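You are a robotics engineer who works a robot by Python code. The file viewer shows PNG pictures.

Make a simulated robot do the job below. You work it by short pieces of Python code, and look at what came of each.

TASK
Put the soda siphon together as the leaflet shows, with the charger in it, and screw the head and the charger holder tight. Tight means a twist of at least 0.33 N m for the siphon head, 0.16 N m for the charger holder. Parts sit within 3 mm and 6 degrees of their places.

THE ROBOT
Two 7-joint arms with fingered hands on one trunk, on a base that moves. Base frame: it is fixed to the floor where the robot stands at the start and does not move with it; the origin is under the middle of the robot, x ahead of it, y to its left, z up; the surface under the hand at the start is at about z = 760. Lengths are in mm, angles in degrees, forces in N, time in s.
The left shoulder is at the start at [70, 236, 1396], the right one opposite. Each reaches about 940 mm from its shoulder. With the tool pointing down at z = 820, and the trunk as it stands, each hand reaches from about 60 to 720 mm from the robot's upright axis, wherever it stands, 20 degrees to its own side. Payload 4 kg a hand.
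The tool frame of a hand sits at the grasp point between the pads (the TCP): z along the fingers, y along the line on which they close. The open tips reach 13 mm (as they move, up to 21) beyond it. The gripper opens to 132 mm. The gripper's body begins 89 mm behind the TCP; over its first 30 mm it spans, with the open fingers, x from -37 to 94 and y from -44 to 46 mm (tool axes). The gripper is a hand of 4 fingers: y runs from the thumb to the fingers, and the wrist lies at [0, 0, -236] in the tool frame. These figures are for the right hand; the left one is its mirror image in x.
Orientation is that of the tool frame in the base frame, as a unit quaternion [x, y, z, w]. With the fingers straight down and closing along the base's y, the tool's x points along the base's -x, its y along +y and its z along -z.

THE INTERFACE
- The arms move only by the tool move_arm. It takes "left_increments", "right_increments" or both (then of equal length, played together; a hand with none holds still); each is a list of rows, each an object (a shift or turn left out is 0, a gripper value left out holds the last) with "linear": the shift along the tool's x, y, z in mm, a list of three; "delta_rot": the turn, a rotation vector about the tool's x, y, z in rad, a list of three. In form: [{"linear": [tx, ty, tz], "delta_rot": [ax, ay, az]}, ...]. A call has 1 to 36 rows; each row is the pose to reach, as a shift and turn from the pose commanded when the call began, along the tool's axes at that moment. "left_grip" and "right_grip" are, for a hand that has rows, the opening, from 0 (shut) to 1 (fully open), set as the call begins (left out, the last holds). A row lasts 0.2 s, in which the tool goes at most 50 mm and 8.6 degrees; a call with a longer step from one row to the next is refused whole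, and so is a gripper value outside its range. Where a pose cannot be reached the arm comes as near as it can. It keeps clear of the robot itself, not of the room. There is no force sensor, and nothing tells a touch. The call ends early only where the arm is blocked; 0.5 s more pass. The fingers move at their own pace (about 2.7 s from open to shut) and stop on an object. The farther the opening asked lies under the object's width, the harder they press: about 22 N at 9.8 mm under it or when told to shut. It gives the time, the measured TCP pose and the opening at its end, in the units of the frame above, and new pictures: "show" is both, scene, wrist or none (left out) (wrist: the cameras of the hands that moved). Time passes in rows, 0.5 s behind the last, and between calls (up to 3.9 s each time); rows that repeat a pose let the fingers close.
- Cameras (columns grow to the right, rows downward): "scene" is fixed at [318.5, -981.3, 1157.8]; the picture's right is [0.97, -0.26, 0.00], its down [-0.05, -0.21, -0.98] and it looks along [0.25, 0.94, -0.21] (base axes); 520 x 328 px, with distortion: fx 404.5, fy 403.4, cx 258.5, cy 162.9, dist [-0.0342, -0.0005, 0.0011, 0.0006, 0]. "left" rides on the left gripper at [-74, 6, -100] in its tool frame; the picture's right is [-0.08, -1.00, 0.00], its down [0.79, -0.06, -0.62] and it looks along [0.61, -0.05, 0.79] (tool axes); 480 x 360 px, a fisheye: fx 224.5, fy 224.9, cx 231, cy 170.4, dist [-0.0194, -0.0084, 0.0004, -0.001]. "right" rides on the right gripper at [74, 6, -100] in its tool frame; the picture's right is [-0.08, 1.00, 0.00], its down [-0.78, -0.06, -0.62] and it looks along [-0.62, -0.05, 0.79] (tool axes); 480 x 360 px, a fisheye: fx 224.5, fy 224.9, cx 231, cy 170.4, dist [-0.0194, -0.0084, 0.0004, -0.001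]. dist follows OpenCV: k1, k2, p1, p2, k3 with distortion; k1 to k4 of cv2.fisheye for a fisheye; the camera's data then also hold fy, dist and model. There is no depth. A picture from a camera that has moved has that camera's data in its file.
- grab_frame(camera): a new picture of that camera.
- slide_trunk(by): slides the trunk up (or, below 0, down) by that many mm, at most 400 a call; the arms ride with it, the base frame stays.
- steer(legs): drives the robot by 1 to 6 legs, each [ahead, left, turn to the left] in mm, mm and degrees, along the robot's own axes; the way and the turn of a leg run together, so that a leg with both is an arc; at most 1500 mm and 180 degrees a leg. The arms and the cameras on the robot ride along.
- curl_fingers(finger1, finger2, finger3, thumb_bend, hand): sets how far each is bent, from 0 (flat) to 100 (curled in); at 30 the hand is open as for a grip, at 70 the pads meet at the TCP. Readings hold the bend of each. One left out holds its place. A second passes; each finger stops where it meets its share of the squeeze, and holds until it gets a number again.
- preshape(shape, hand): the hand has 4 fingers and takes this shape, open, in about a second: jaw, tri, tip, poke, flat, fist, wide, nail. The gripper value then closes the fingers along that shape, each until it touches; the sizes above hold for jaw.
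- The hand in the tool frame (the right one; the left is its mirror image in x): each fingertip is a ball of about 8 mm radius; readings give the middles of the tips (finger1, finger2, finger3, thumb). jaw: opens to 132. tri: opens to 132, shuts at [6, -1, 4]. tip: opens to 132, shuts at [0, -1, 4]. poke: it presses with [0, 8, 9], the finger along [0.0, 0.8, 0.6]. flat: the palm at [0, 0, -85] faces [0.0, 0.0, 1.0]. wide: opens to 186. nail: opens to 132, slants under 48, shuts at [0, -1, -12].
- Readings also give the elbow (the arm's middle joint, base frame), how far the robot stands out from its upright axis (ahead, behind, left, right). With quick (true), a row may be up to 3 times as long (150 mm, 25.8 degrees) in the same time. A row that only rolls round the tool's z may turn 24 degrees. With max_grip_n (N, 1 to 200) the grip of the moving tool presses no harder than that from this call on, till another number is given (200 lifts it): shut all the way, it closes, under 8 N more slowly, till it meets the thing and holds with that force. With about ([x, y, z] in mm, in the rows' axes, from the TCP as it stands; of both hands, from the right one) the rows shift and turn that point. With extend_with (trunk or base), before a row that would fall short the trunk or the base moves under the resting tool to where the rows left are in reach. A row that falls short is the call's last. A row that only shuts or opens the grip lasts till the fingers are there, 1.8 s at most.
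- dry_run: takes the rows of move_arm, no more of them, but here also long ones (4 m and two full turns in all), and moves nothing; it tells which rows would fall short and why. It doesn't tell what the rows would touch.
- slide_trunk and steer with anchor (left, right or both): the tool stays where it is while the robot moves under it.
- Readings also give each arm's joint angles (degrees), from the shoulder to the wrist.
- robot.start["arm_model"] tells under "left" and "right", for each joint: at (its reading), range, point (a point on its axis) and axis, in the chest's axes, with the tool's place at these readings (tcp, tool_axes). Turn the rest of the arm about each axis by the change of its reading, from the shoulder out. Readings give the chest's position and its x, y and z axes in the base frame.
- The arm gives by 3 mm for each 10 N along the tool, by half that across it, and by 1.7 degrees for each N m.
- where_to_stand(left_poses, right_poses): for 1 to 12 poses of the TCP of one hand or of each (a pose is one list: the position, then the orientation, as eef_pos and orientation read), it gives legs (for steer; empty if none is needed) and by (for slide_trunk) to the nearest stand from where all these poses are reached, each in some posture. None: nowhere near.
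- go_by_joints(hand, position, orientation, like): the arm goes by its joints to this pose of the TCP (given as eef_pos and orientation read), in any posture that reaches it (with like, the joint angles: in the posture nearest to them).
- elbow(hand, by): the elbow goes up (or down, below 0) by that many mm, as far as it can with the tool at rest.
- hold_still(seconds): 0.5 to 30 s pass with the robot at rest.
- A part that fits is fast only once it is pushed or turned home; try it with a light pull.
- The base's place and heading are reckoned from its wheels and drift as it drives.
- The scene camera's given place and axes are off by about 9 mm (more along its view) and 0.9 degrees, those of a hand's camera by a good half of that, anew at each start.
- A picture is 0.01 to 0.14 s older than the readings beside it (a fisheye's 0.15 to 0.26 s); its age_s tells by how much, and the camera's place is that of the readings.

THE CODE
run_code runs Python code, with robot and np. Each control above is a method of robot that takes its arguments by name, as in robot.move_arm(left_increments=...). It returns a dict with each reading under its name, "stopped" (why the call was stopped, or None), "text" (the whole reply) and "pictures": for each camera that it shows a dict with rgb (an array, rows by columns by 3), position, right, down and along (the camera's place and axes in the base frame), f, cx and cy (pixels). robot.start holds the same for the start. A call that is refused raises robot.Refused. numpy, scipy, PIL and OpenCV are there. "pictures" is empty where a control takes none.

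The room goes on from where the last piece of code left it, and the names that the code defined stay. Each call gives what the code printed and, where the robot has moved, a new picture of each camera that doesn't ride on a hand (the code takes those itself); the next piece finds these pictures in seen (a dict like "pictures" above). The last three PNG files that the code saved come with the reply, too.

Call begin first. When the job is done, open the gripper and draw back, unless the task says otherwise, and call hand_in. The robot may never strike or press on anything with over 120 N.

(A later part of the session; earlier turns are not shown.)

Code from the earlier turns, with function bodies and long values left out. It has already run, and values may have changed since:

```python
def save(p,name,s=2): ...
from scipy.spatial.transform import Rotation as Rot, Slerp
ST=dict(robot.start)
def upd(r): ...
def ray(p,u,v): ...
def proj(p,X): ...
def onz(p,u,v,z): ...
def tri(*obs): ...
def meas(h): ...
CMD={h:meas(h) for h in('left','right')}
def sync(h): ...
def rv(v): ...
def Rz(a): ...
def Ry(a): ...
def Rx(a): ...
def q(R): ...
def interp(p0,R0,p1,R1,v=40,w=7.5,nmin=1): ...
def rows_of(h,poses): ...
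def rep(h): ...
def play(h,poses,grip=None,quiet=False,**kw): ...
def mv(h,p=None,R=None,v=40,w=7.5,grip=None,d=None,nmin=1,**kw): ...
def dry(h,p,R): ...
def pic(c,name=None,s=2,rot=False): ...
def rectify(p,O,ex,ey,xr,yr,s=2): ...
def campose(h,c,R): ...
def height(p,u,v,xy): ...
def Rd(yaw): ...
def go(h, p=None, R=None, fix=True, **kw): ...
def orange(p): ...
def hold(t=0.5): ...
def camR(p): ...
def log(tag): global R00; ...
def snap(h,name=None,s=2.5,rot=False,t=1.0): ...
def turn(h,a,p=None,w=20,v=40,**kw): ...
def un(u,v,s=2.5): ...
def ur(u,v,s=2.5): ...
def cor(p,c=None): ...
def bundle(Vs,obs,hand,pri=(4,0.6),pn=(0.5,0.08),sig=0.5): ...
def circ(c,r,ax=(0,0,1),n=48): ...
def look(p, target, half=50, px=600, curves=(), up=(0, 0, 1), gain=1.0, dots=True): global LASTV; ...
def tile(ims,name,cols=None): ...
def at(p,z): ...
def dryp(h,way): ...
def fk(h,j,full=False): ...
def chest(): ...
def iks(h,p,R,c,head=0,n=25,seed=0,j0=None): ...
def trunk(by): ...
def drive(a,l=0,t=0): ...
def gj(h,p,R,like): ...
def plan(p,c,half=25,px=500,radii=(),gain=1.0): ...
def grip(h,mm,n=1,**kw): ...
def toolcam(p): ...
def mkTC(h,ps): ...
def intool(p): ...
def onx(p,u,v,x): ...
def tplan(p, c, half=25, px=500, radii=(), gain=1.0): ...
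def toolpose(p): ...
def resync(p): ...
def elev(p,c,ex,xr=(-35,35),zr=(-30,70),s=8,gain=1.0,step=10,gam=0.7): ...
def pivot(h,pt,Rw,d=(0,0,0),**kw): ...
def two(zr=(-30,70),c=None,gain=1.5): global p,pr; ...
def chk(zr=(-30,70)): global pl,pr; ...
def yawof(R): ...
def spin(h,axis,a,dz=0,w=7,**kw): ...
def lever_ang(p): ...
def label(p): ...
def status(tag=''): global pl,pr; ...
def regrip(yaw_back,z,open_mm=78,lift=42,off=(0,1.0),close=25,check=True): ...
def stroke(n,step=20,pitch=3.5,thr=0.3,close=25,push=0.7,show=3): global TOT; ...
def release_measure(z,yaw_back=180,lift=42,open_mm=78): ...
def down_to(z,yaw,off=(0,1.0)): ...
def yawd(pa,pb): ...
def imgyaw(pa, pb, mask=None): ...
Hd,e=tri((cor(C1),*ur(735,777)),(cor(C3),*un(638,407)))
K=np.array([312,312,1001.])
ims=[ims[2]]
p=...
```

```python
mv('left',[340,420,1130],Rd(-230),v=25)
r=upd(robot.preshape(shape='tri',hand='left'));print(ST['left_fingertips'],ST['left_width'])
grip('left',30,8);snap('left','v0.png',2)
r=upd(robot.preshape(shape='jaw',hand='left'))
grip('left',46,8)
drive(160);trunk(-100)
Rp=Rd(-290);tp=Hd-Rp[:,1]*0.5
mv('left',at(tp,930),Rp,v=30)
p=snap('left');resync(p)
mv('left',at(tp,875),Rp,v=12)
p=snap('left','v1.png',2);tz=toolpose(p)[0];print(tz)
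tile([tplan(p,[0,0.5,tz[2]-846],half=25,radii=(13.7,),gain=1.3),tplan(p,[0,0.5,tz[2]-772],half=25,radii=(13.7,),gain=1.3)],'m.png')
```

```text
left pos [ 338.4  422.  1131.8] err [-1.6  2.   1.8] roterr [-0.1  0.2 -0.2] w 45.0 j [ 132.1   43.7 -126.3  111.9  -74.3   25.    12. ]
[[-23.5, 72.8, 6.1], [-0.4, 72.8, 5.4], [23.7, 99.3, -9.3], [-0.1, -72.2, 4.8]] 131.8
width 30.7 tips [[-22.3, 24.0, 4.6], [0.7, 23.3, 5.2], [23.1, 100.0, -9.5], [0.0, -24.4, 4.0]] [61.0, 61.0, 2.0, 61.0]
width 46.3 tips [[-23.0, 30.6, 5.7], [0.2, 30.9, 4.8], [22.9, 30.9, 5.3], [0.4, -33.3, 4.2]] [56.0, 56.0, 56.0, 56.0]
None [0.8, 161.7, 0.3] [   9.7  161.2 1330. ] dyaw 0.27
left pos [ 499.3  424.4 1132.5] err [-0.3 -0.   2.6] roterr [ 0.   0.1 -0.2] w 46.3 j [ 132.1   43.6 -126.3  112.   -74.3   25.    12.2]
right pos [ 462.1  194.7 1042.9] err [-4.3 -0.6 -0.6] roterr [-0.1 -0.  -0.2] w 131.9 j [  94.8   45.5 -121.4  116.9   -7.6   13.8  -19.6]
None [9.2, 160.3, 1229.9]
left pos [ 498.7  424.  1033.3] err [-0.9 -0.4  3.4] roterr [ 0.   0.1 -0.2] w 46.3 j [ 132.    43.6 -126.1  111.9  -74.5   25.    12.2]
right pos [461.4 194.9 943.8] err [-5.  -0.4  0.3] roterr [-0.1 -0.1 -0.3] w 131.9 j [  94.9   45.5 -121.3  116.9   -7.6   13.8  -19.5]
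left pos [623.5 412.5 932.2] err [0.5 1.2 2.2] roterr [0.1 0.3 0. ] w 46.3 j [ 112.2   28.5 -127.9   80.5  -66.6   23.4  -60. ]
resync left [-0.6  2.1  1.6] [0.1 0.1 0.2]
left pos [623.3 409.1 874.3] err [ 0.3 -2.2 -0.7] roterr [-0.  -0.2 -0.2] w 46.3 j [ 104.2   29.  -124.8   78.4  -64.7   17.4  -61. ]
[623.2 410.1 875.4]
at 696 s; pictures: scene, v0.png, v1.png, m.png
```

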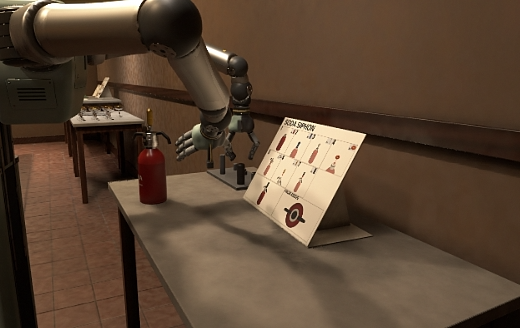

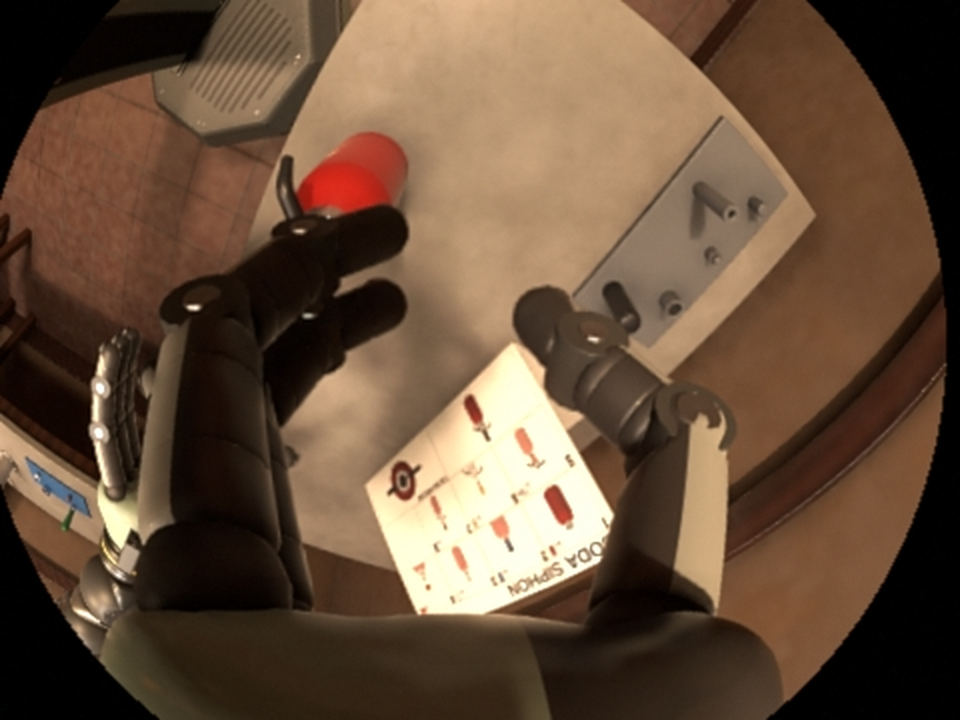

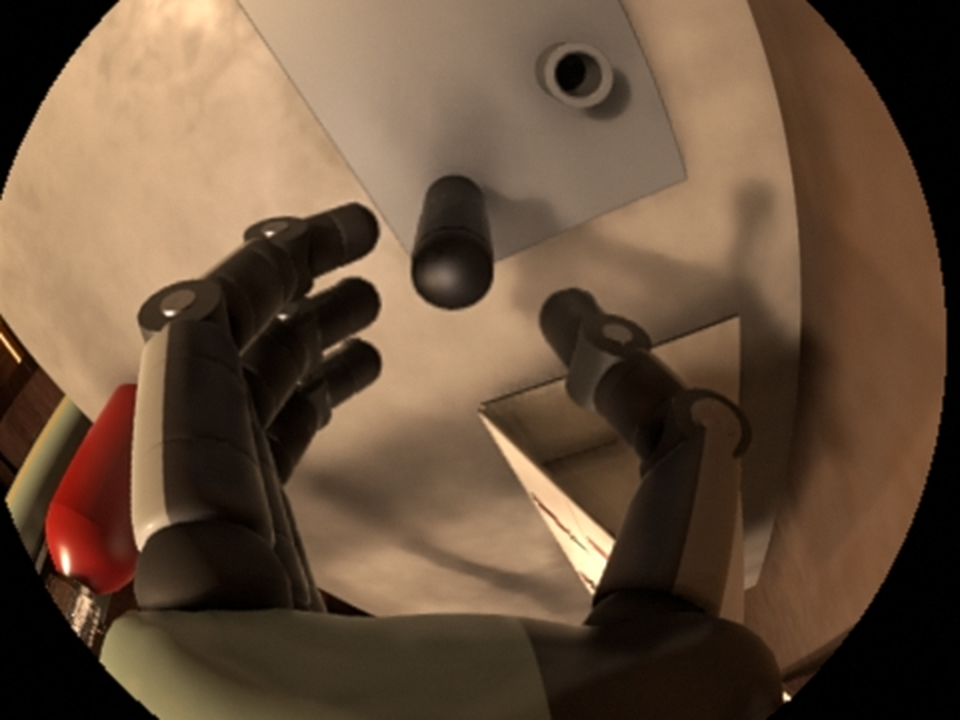

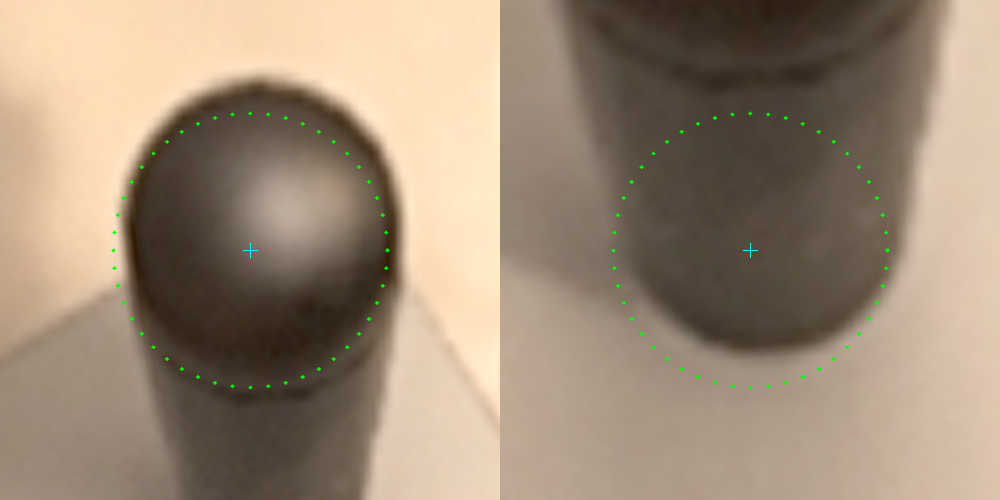

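```python
mv('left',d=3.2*Rp[:,0]+1.2*Rp[:,1]+np.array([0,0,-42]),v=8)
pa=snap('left',t=0.7);print(toolpose(pa)[0])
tile([tplan(pa,[0,0.5,833-846],half=25,radii=(13.7,),gain=1.3),tplan(pa,[0,0.5,833-772],half=25,radii=(13.7,),gain=1.3)],'m.png')
```

```text
left pos [620.  404.1 834. ] err [-0.8 -4.6  1. ] roterr [-0.1 -0.3 -0.2] w 46.3 j [  99.8   28.  -125.2   76.6  -61.6   14.9  -60.8]
[620.9 405.1 834.2]
at 698 s; pictures: scene, m.png
```

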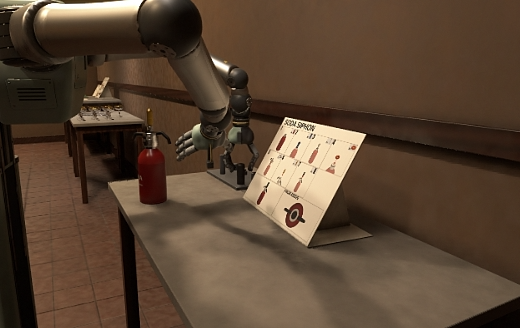

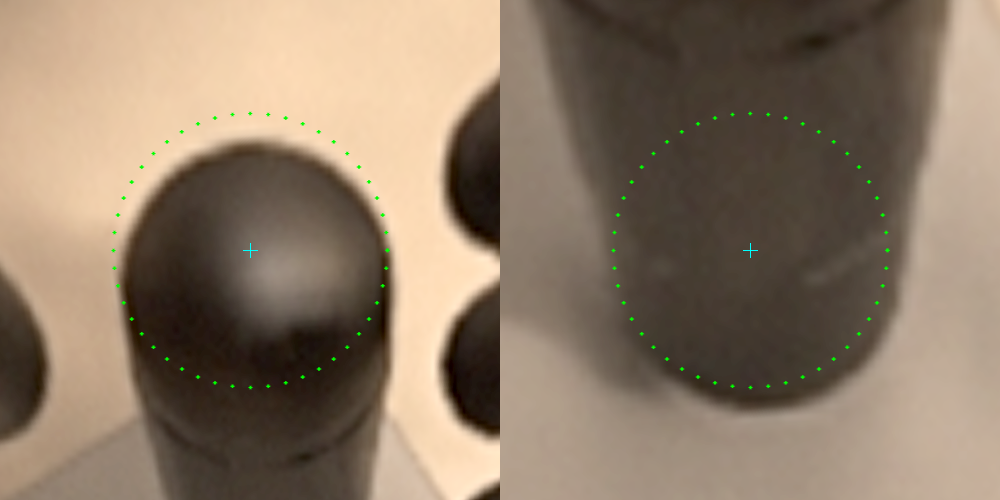

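```python
mv('left',d=-1.8*Rp[:,0]+0.7*Rp[:,1],v=2)
pa=snap('left',t=0.7)
grip('left',16,8,max_grip_n=12)
pb=snap('left',t=0.5);print(ST['left_fingertips'])
mv('left',d=[0,0,60],v=6)
p=snap('left','v0.png',2);pr=snap('right',t=0);print(ST['left_fingertips'])
tile([tplan(x,[0,0.5,-12],half=25,px=400,radii=(13.7,),gain=1.3) for x in(pa,pb,p)]+[look(pr,at(Hd,845),80,400,gain=1.5)],'m.png')
```

```text
left pos [621.6 406.4 834.1] err [ 0.8 -4.3  1.1] roterr [-0.1 -0.3 -0.2] w 46.3 j [  99.8   28.3 -125.2   76.7  -61.6   14.9  -61. ]
width 21.1 tips [[-22.7, 13.0, 2.9], [0.2, 23.5, 6.5], [23.3, 12.3, 3.9], [-0.4, -16.8, 1.8]] [68.0, 61.0, 68.0, 64.0]
[[-22.7, 13.0, 2.9], [0.2, 23.5, 6.5], [23.3, 12.3, 3.9], [0.2, -17.8, 2.7]]
left pos [621.9 409.8 893.2] err [ 1.1 -0.9  0.2] roterr [-0.1 -0.3 -0.2] w 20.3 j [ 105.8   29.8 -123.5   79.4  -66.9   17.7  -61.3]
[[-22.7, 13.0, 2.9], [-0.7, 22.6, 6.9], [23.3, 12.3, 3.9], [0.2, -17.8, 2.7]]
at 705 s; pictures: scene, v0.png, m.png
```

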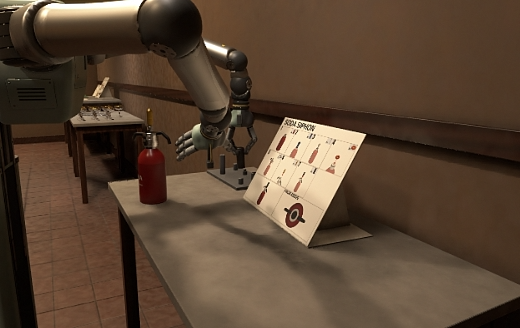

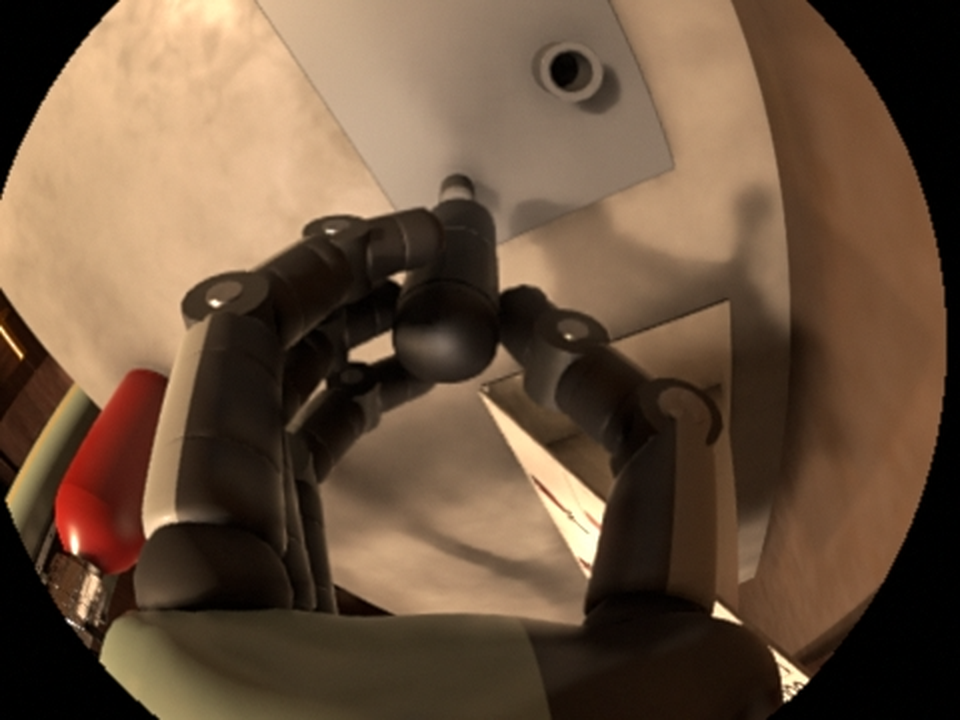

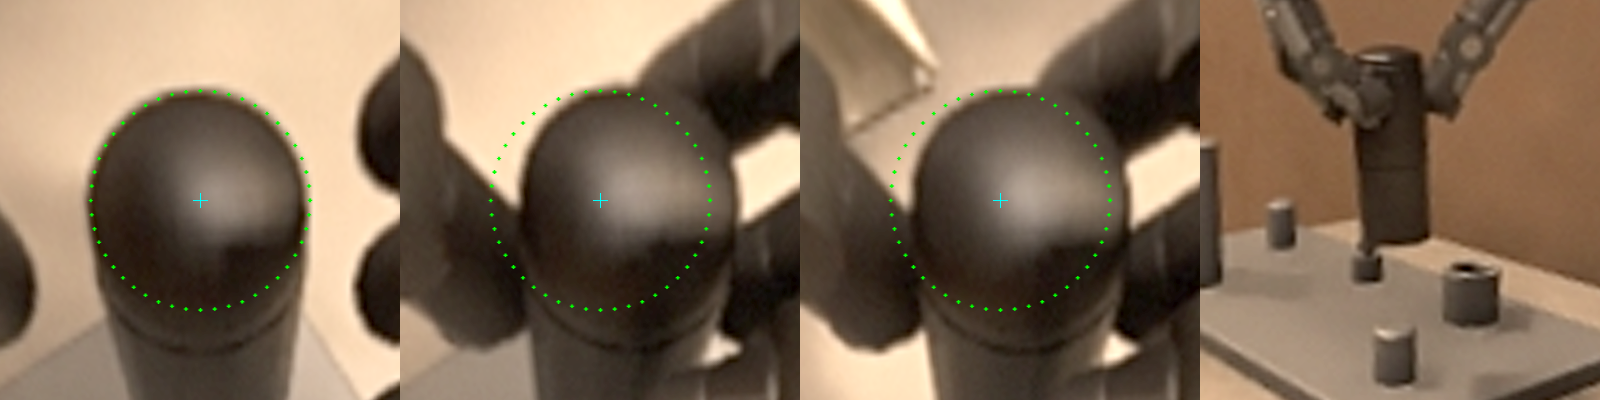

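```python
mv('left',[600,430,1040],Rd(-260),v=25,w=6)
trunk(110)
mv('left',[560,460,1170],Rd(-220),v=25,w=6)
drive(-160)
mv('left',[K[0],K[1],1165],Rd(-180),v=25,w=6)
p=snap('left');resync(p)
mv('left',[K[0]-2,K[1],1140],Rd(-180),v=10)
p=snap('left','v0.png',2);pr=snap('right',t=0)
tile([elev(pr,K,[1,0,0],zr=(-25,160),s=5,gain=1.5),elev(p,K,[0,-1,0],zr=(-25,160),s=5,gain=1.5),np.vstack([plan(p,at(K,890),half=60,px=462,radii=(42.5,)),plan(p,at(K,982),half=30,px=463,radii=(23,))[:,:462]])],'m.png')
```

```text
left pos [ 600.5  427.9 1040. ] err [ 0.5 -2.1  0. ] roterr [-0.2 -0.  -0. ] w 19.8 j [ 124.6   32.1 -126.6   85.4  -75.8   29.9  -32.6]
None [9.4, 159.2, 1339.8]
left pos [ 599.6  428.8 1151.2] err [-0.4 -1.2  1.2] roterr [-0.1  0.1 -0.2] w 19.8 j [ 125.    31.9 -127.1   85.4  -75.4   30.2  -32.5]
right pos [ 462.6  195.  1051.5] err [-3.8 -0.3 -2. ] roterr [-0.1  0.  -0.2] w 131.9 j [  94.8   45.6 -121.2  116.9   -7.7   13.8  -19.6]
left pos [ 558.9  457.6 1170.5] err [-1.1 -2.4  0.5] roterr [-0.2 -0.2  0.1] w 19.8 j [ 131.2   39.3 -128.4   95.1  -77.4   29.5    8.2]
None [-154.2, 161.8, 0.0] [-150.7  160.6 1340.3] dyaw -0.05
left pos [ 398.8  458.  1171.4] err [-1.1 -2.3  1.8] roterr [-0.  -0.1 -0.2] w 19.8 j [ 131.3   39.3 -128.4   95.   -77.4   29.6    8. ]
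right pos [ 300.1  193.8 1053.1] err [-6.  -1.8 -0. ] roterr [-0.1 -0.  -0.1] w 131.9 j [  94.7   45.5 -121.3  116.9   -7.6   13.8  -19.7]
left pos [ 311.9  311.  1165.5] err [-0.1 -1.   0.5] roterr [-0.2 -0.2 -0.3] w 19.8 j [ 131.4   31.8 -117.4  116.   -71.1   29.    80.2]
resync left [ 0.6 -0.2  1. ] [-0.3 -0.1 -0.4]
left pos [ 307.3  309.7 1139.6] err [-2.7 -2.3 -0.4] roterr [ 0.3 -0.2  0.3] w 19.8 j [ 128.6   31.6 -117.7  117.7  -69.9   25.4   82.5]
at 719 s; pictures: scene, v0.png, m.png
```

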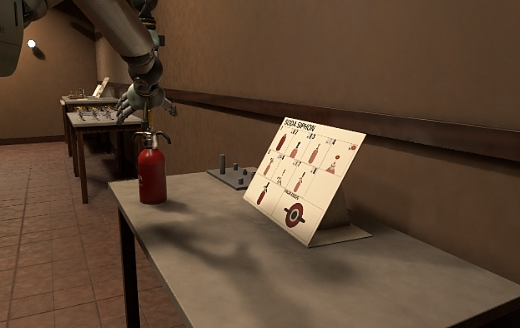

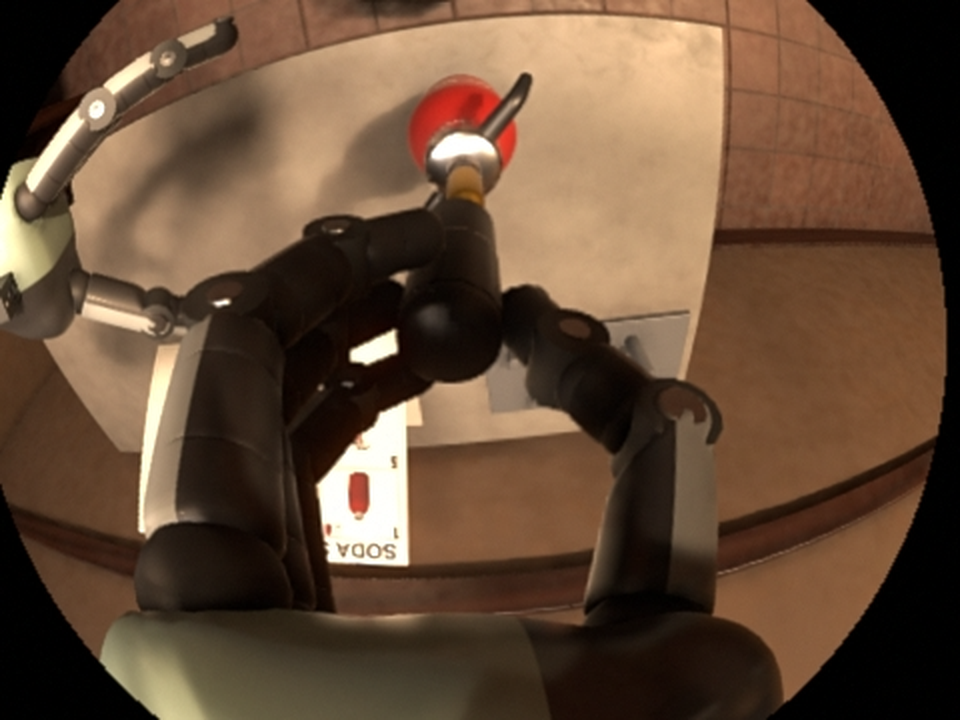

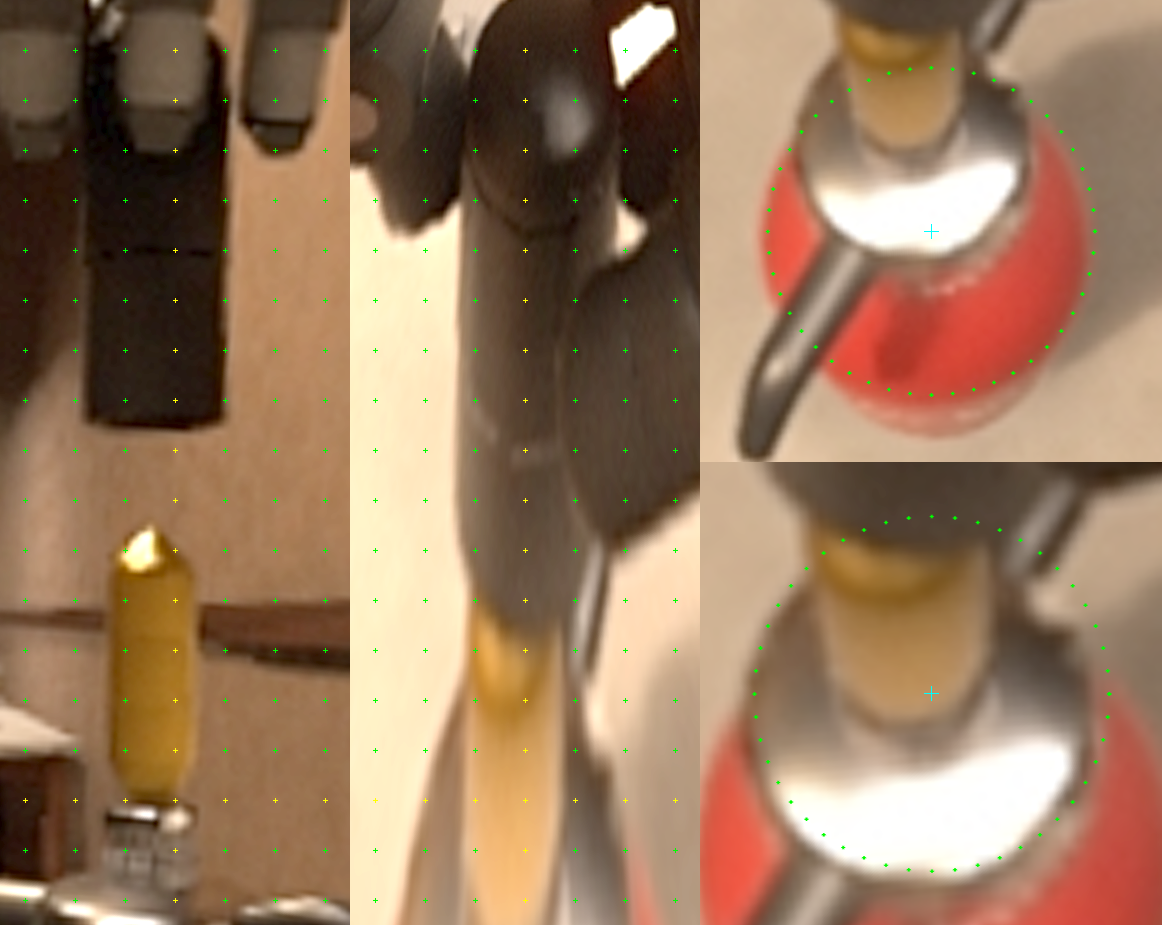

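```python
pivot('left',K+[-4,0,75],Rx(-1.9)@Ry(-0.85),d=[-0.6,2.3,-8],v=4)
mv('left',d=[0,0,-14],v=4)
def three(zr=(-25,140)):
    global p,pr
    p=snap('left');pr=snap('right',t=0);print(toolpose(p)[0],CMD['left'][0])
    tile([elev(pr,K,[1,0,0],zr=zr,s=6,gain=1.6),elev(p,K,[0,-1,0],zr=zr,s=6,gain=1.6)],'m.png')
three()
```

```text
left pos [ 305.4  313.3 1132.8] err [-3.1 -3.1  0.8] roterr [0.3 0.1 0.2] w 19.8 j [ 127.9   34.4 -117.9  119.6  -68.6   23.4   82.4]
left pos [ 306.   313.  1117.5] err [-2.5 -3.4 -0.5] roterr [0.3 0.1 0.2] w 19.8 j [ 126.1   34.2 -118.4  119.5  -67.8   21.3   82.5]
[ 307.   314.7 1118.1] [ 308.5  316.4 1118. ]
at 722 s; pictures: scene, m.png
```

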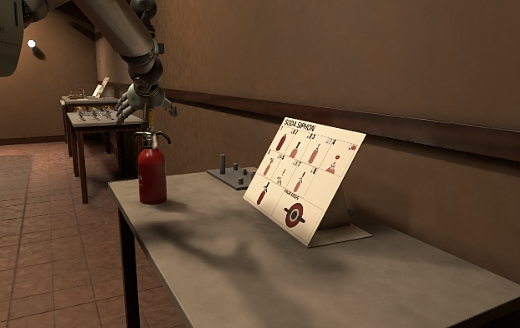

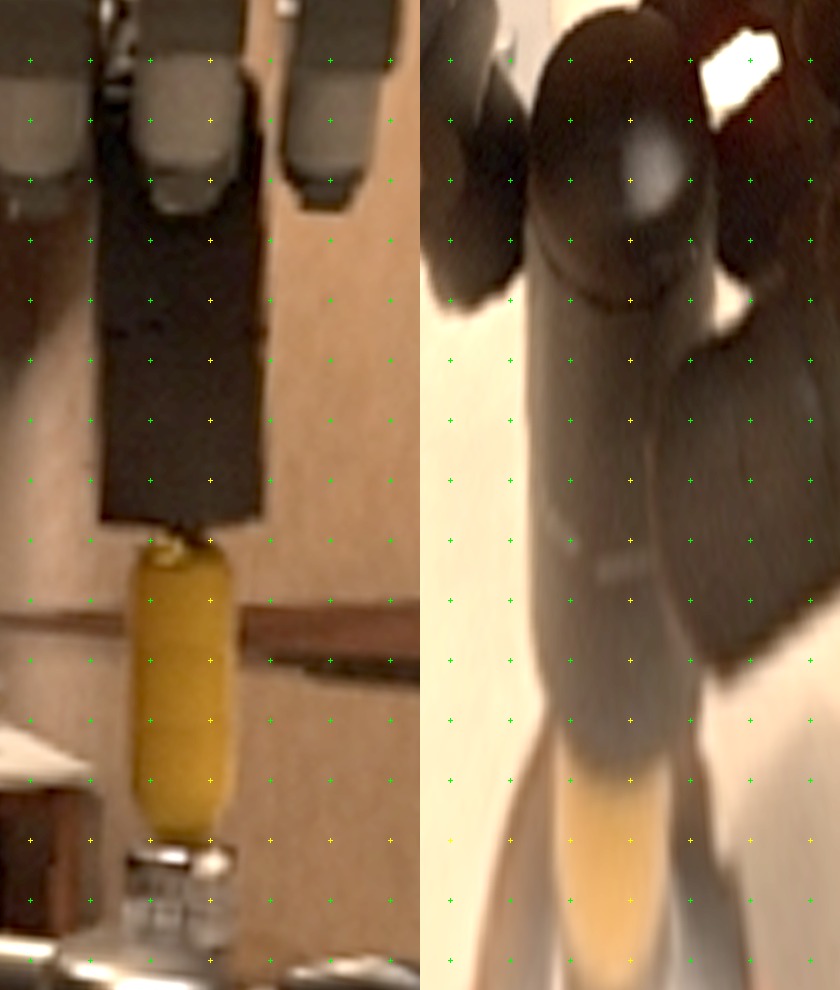

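```python
mv('left',d=[0,0.3,-22],v=2.5,quiet=True);hold(0.5)
mv('left',d=[0,0,-27],v=2.5)
three((-25,100))
```

```text
left pos [ 305.5  314.2 1068.5] err [-3.  -2.5 -0.5] roterr [0.4 0.2 0.2] w 19.8 j [ 120.7   33.6 -121.2  119.8  -64.5   14.7   82.9]
[ 306.5  315.4 1069.4] [ 308.5  316.7 1069. ]
at 728 s; pictures: scene, m.png
```

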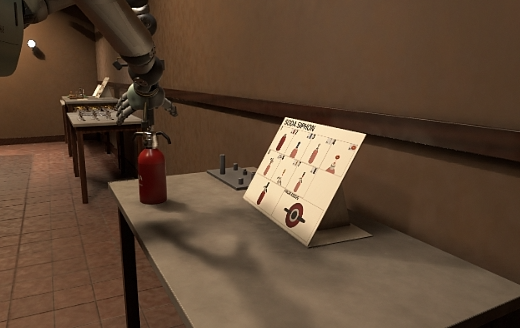

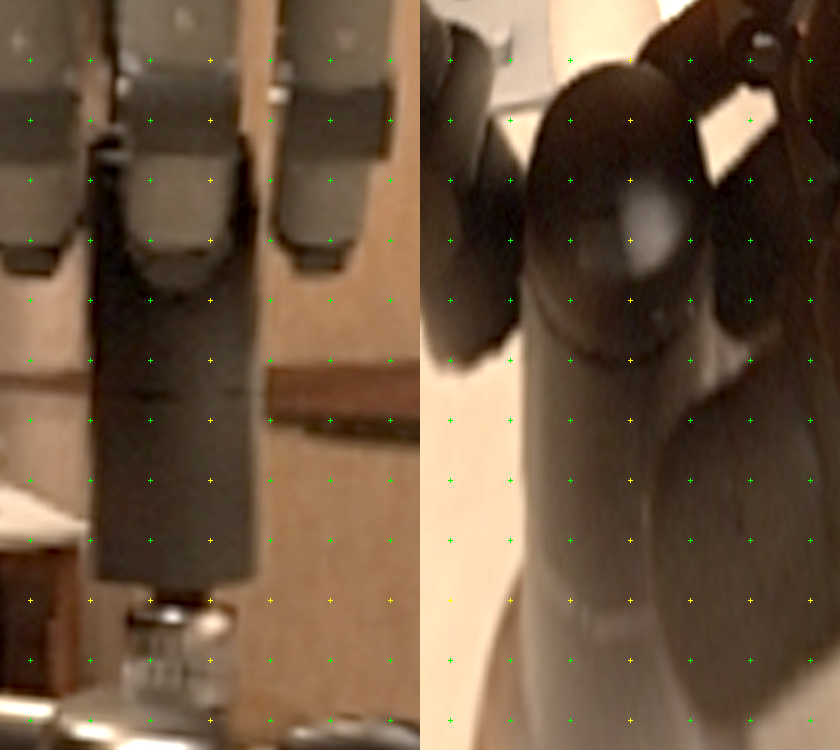

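```python
mv('left',d=[0.5,0,0],v=1,quiet=True)
ims=[]
for dz in(-6,-3,-2.5,-2.5,-2.5):
    mv('left',d=[0,0,dz],v=1.2,quiet=True)
    p=snap('left',t=0.7);pr=snap('right',t=0);e=toolpose(p)[0]-CMD['left'][0];print(CMD['left'][0],e,ST['left_width'])
    ims.append(elev(pr,K,[1,0,0],xr=(-27,18),zr=(-30,85),s=6,gain=1.6))
    if e[2]>2.0: break
tile(ims,'m.png')
```

```text
[ 309.   316.7 1063. ] [-2.5 -0.9  1. ] 19.8
[ 309.   316.7 1060. ] [-2.5 -1.5  1.3] 19.8
[ 309.   316.7 1057.5] [-1.5 -2.1  1.6] 19.6
[ 309.   316.7 1055. ] [-2.3 -2.7  2.9] 19.3
at 736 s; pictures: scene, m.png
```

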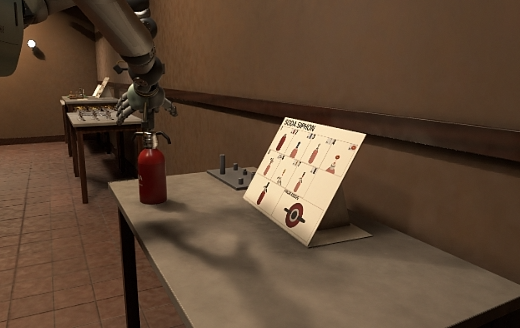

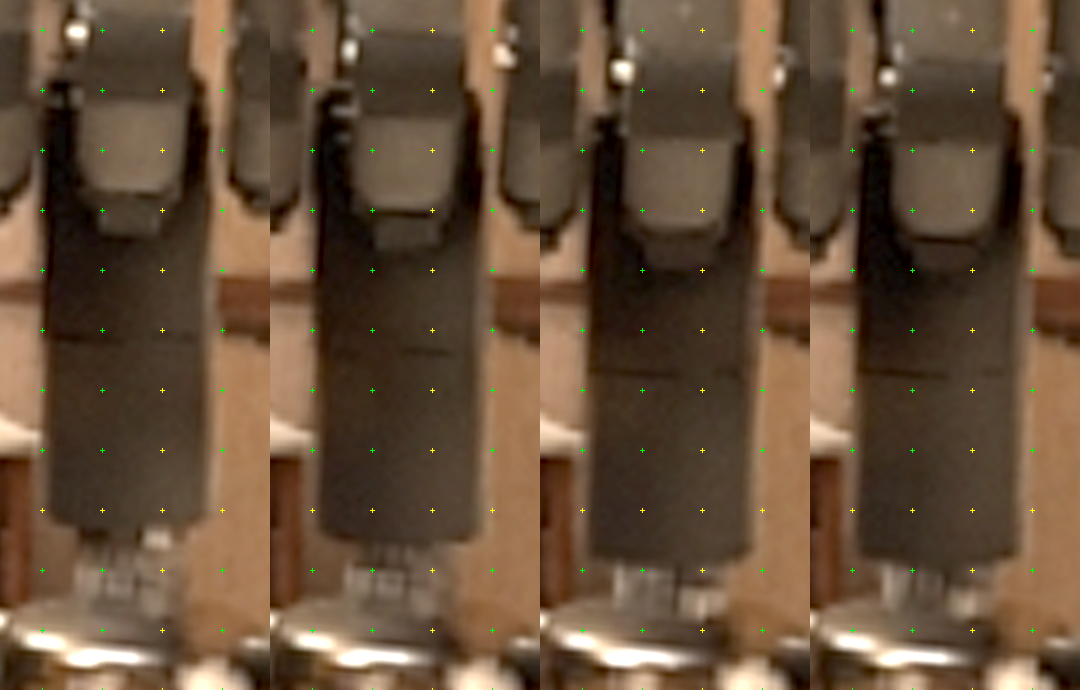

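```python
mv('left',d=[0,0,1.3],v=1,quiet=True)
AXL=CMD['left'][0][:2]+[-0.5,-2.4]
def stl(tag):
    global p,pr
    p=snap('left',t=0.6);pr=snap('right',t=0);a,R=toolpose(p)
    print(tag,'yaw %.0f'%yawof(CMD['left'][1]),a,'err',a-CMD['left'][0],np.round(np.degrees(Rot.from_matrix(R@CMD['left'][1].T).as_rotvec()),2).tolist(),'j7',ST['left_joint angles'][6],ST['left_width'])
    return elev(pr,K,[1,0,0],xr=(-35,28),zr=(-75,85),s=5,gain=1.6)
ims=[stl('0')];TH=0
for i in range(4):
    spin('left',AXL,-58,dz=-0.35);TH+=58
    ims.append(stl(str(TH)))
tile(ims,'m.png')
```

```text
0 yaw -180 [ 306.7  314.  1057.9] err [-2.3 -2.8  1.6] [0.27, -0.07, 0.15] j7 82.6 19.3
58 yaw 122 [ 308.8  313.9 1058.3] err [-1.9 -1.2  2.4] [0.34, 0.04, 0.4] j7 25.0 19.4
116 yaw 64 [ 307.4  310.5 1057.2] err [-3.  -2.3  1.6] [0.22, -0.08, 0.16] j7 -32.8 19.4
174 yaw 6 [ 305.3  310.1 1057.1] err [-2.9 -1.8  1.9] [0.28, 0.03, 0.23] j7 -88.5 19.4
232 yaw -52 [ 305.   311.  1056.6] err [-1.3 -2.2  1.7] [0.39, 0.05, 0.27] j7 -145.5 19.4
at 748 s; pictures: scene, m.png
```

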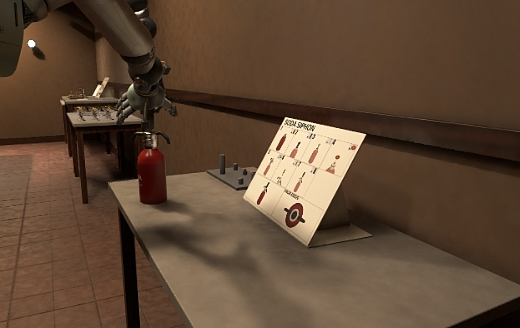

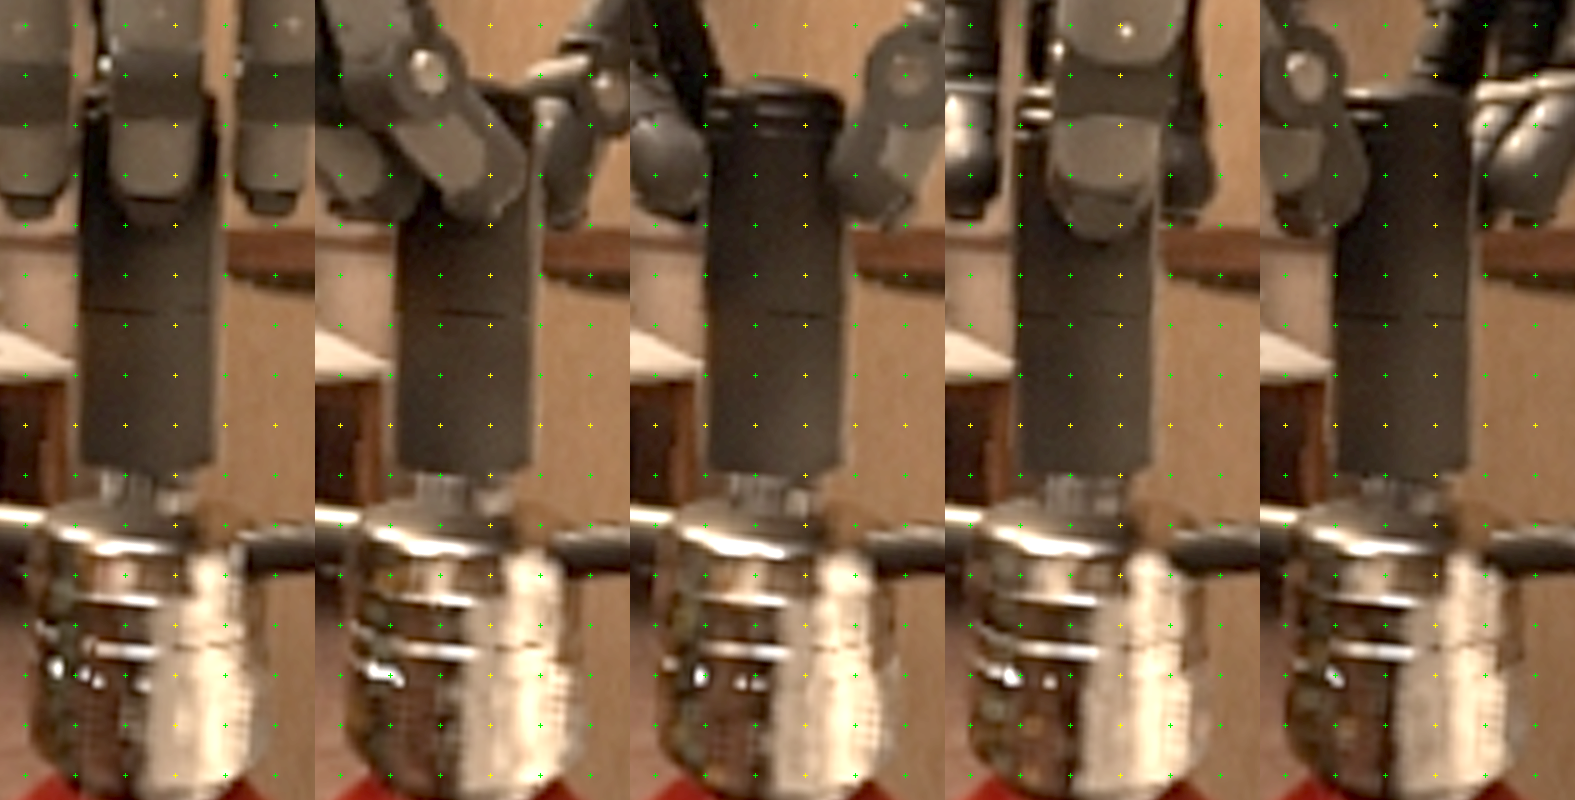

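```python
def regripL(back,z,off=(0,1.5),force=14):
    h='left';grip(h,50,3)
    R0=Rd(yawof(CMD[h][1]));mv(h,at(AXL,z),R0,v=3,quiet=True)
    turn(h,back,quiet=True);R1=CMD[h][1]
    mv(h,at(AXL,z)-R1[:,0]*off[0]-R1[:,1]*off[1],R1,v=3,quiet=True)
    p=snap(h,t=0.7);print('before close',toolpose(p)[0],rep(h));return p
p0=regripL(296,1055)
tile([tplan(p0,[0,1.5,-12],half=25,px=400,radii=(13.7,),gain=1.3)],'m2.png')
```

```text
width 48.9 tips [[-22.3, 32.9, 5.8], [0.1, 32.6, 4.3], [23.1, 33.0, 4.6], [0.0, -34.0, 3.8]] [55.0, 55.0, 55.0, 56.0]
before close [ 306.3  314.8 1055. ] left pos [ 304.9  314.1 1054.3] err [-2.2 -0.9 -0.7] roterr [ 0.2  0.3 -0. ] w 49.1 j [ 113.2   33.8 -113.8  117.7  -72.1   12.1  145.5]
at 756 s; pictures: scene, m2.png
```

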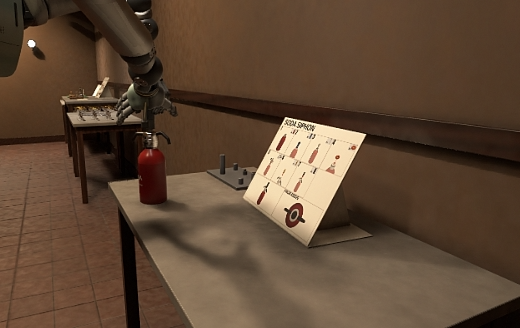

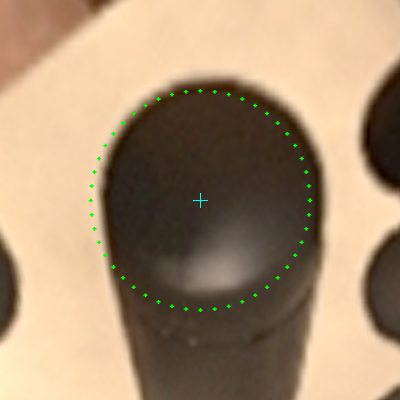

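```python
R1=CMD['left'][1];dd=0.4*R1[:,0]+1.3*R1[:,1];AXL=AXL+dd[:2];mv('left',d=dd,v=2,quiet=True)
grip('left',14,6,max_grip_n=14);mv('left',d=[0,0,-0.8],v=2,quiet=True)
ims=[stl(str(TH))]
for i in range(6):
    spin('left',AXL,-49,dz=-0.25,w=20);TH+=49
    ims.append(stl(str(TH)))
tile([ims[0],ims[2],ims[4],ims[5],ims[6]],'m.png')
```

```text
width 20.4 tips [[-22.9, 10.4, 3.2], [-0.2, 24.1, 6.7], [22.7, 11.0, 2.8], [-0.2, -17.2, 2.5]] [69.0, 60.0, 69.0, 65.0]
232 yaw -116 [ 305.8  312.  1055.6] err [-2.6 -2.7  1.4] [0.15, 0.13, 0.02] j7 145.5 20.4
281 yaw -165 [ 307.9  314.5 1054.3] err [-1.5 -1.1  0.3] [0.12, -0.07, 0.42] j7 97.4 18.2
330 yaw 146 [ 308.6  313.7 1054.6] err [-2.1 -1.6  0.9] [0.12, 0.21, 0.33] j7 48.8 18.7
379 yaw 97 [ 308.7  312.1 1054.3] err [-2.6 -2.2  0.8] [0.2, 0.34, 0.54] j7 1.1 18.7
428 yaw 48 [ 307.6  313.3 1054.6] err [-3.3  0.2  1.4] [0.4, 0.18, 0.22] j7 -47.7 18.7
477 yaw -1 [ 307.8  312.3 1053.9] err [-2.  -0.3  1. ] [0.57, -0.0, 0.15] j7 -96.7 18.9
526 yaw -50 [ 305.7  312.  1053.2] err [-3.  -1.1  0.5] [0.38, -0.0, 0.34] j7 -145.3 18.8
at 770 s; pictures: scene, m.png
```

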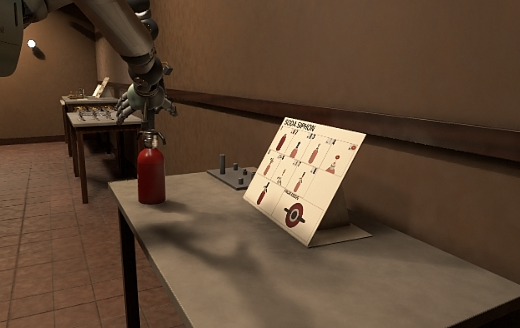

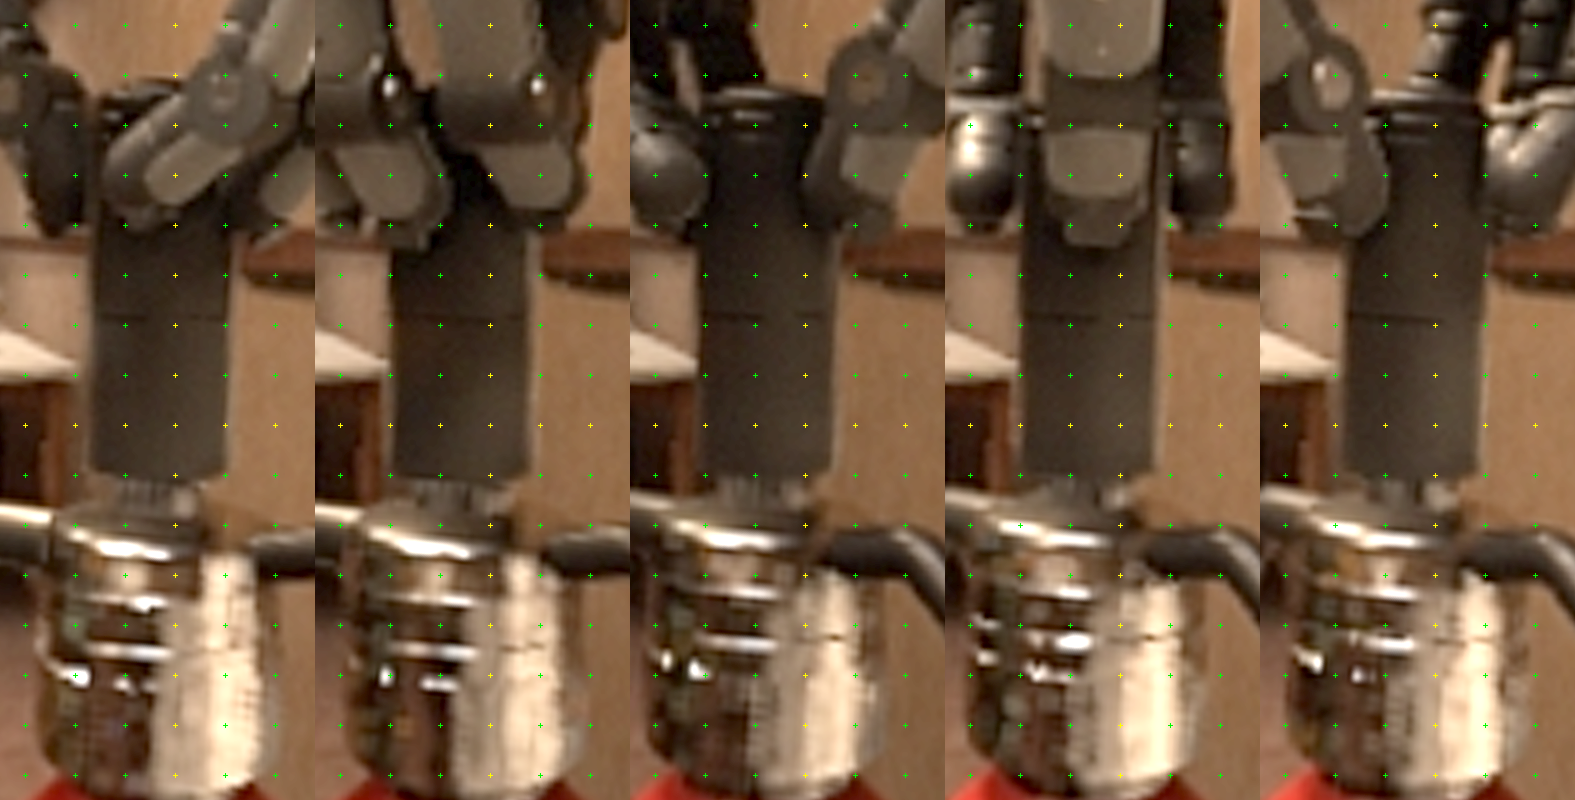

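```python
save(pr,'v0.png',2);save(p,'v1.png',2)
sc=pic('scene');sc0=seen['scene']
tile([elev(pr,K,[1,0,0],xr=(-80,80),zr=(-130,90),s=4,gain=1.4),look(sc,at(K,900),180,880)],'m.png')
```

```text
at 770 s; pictures: v0.png, v1.png, m.png
```

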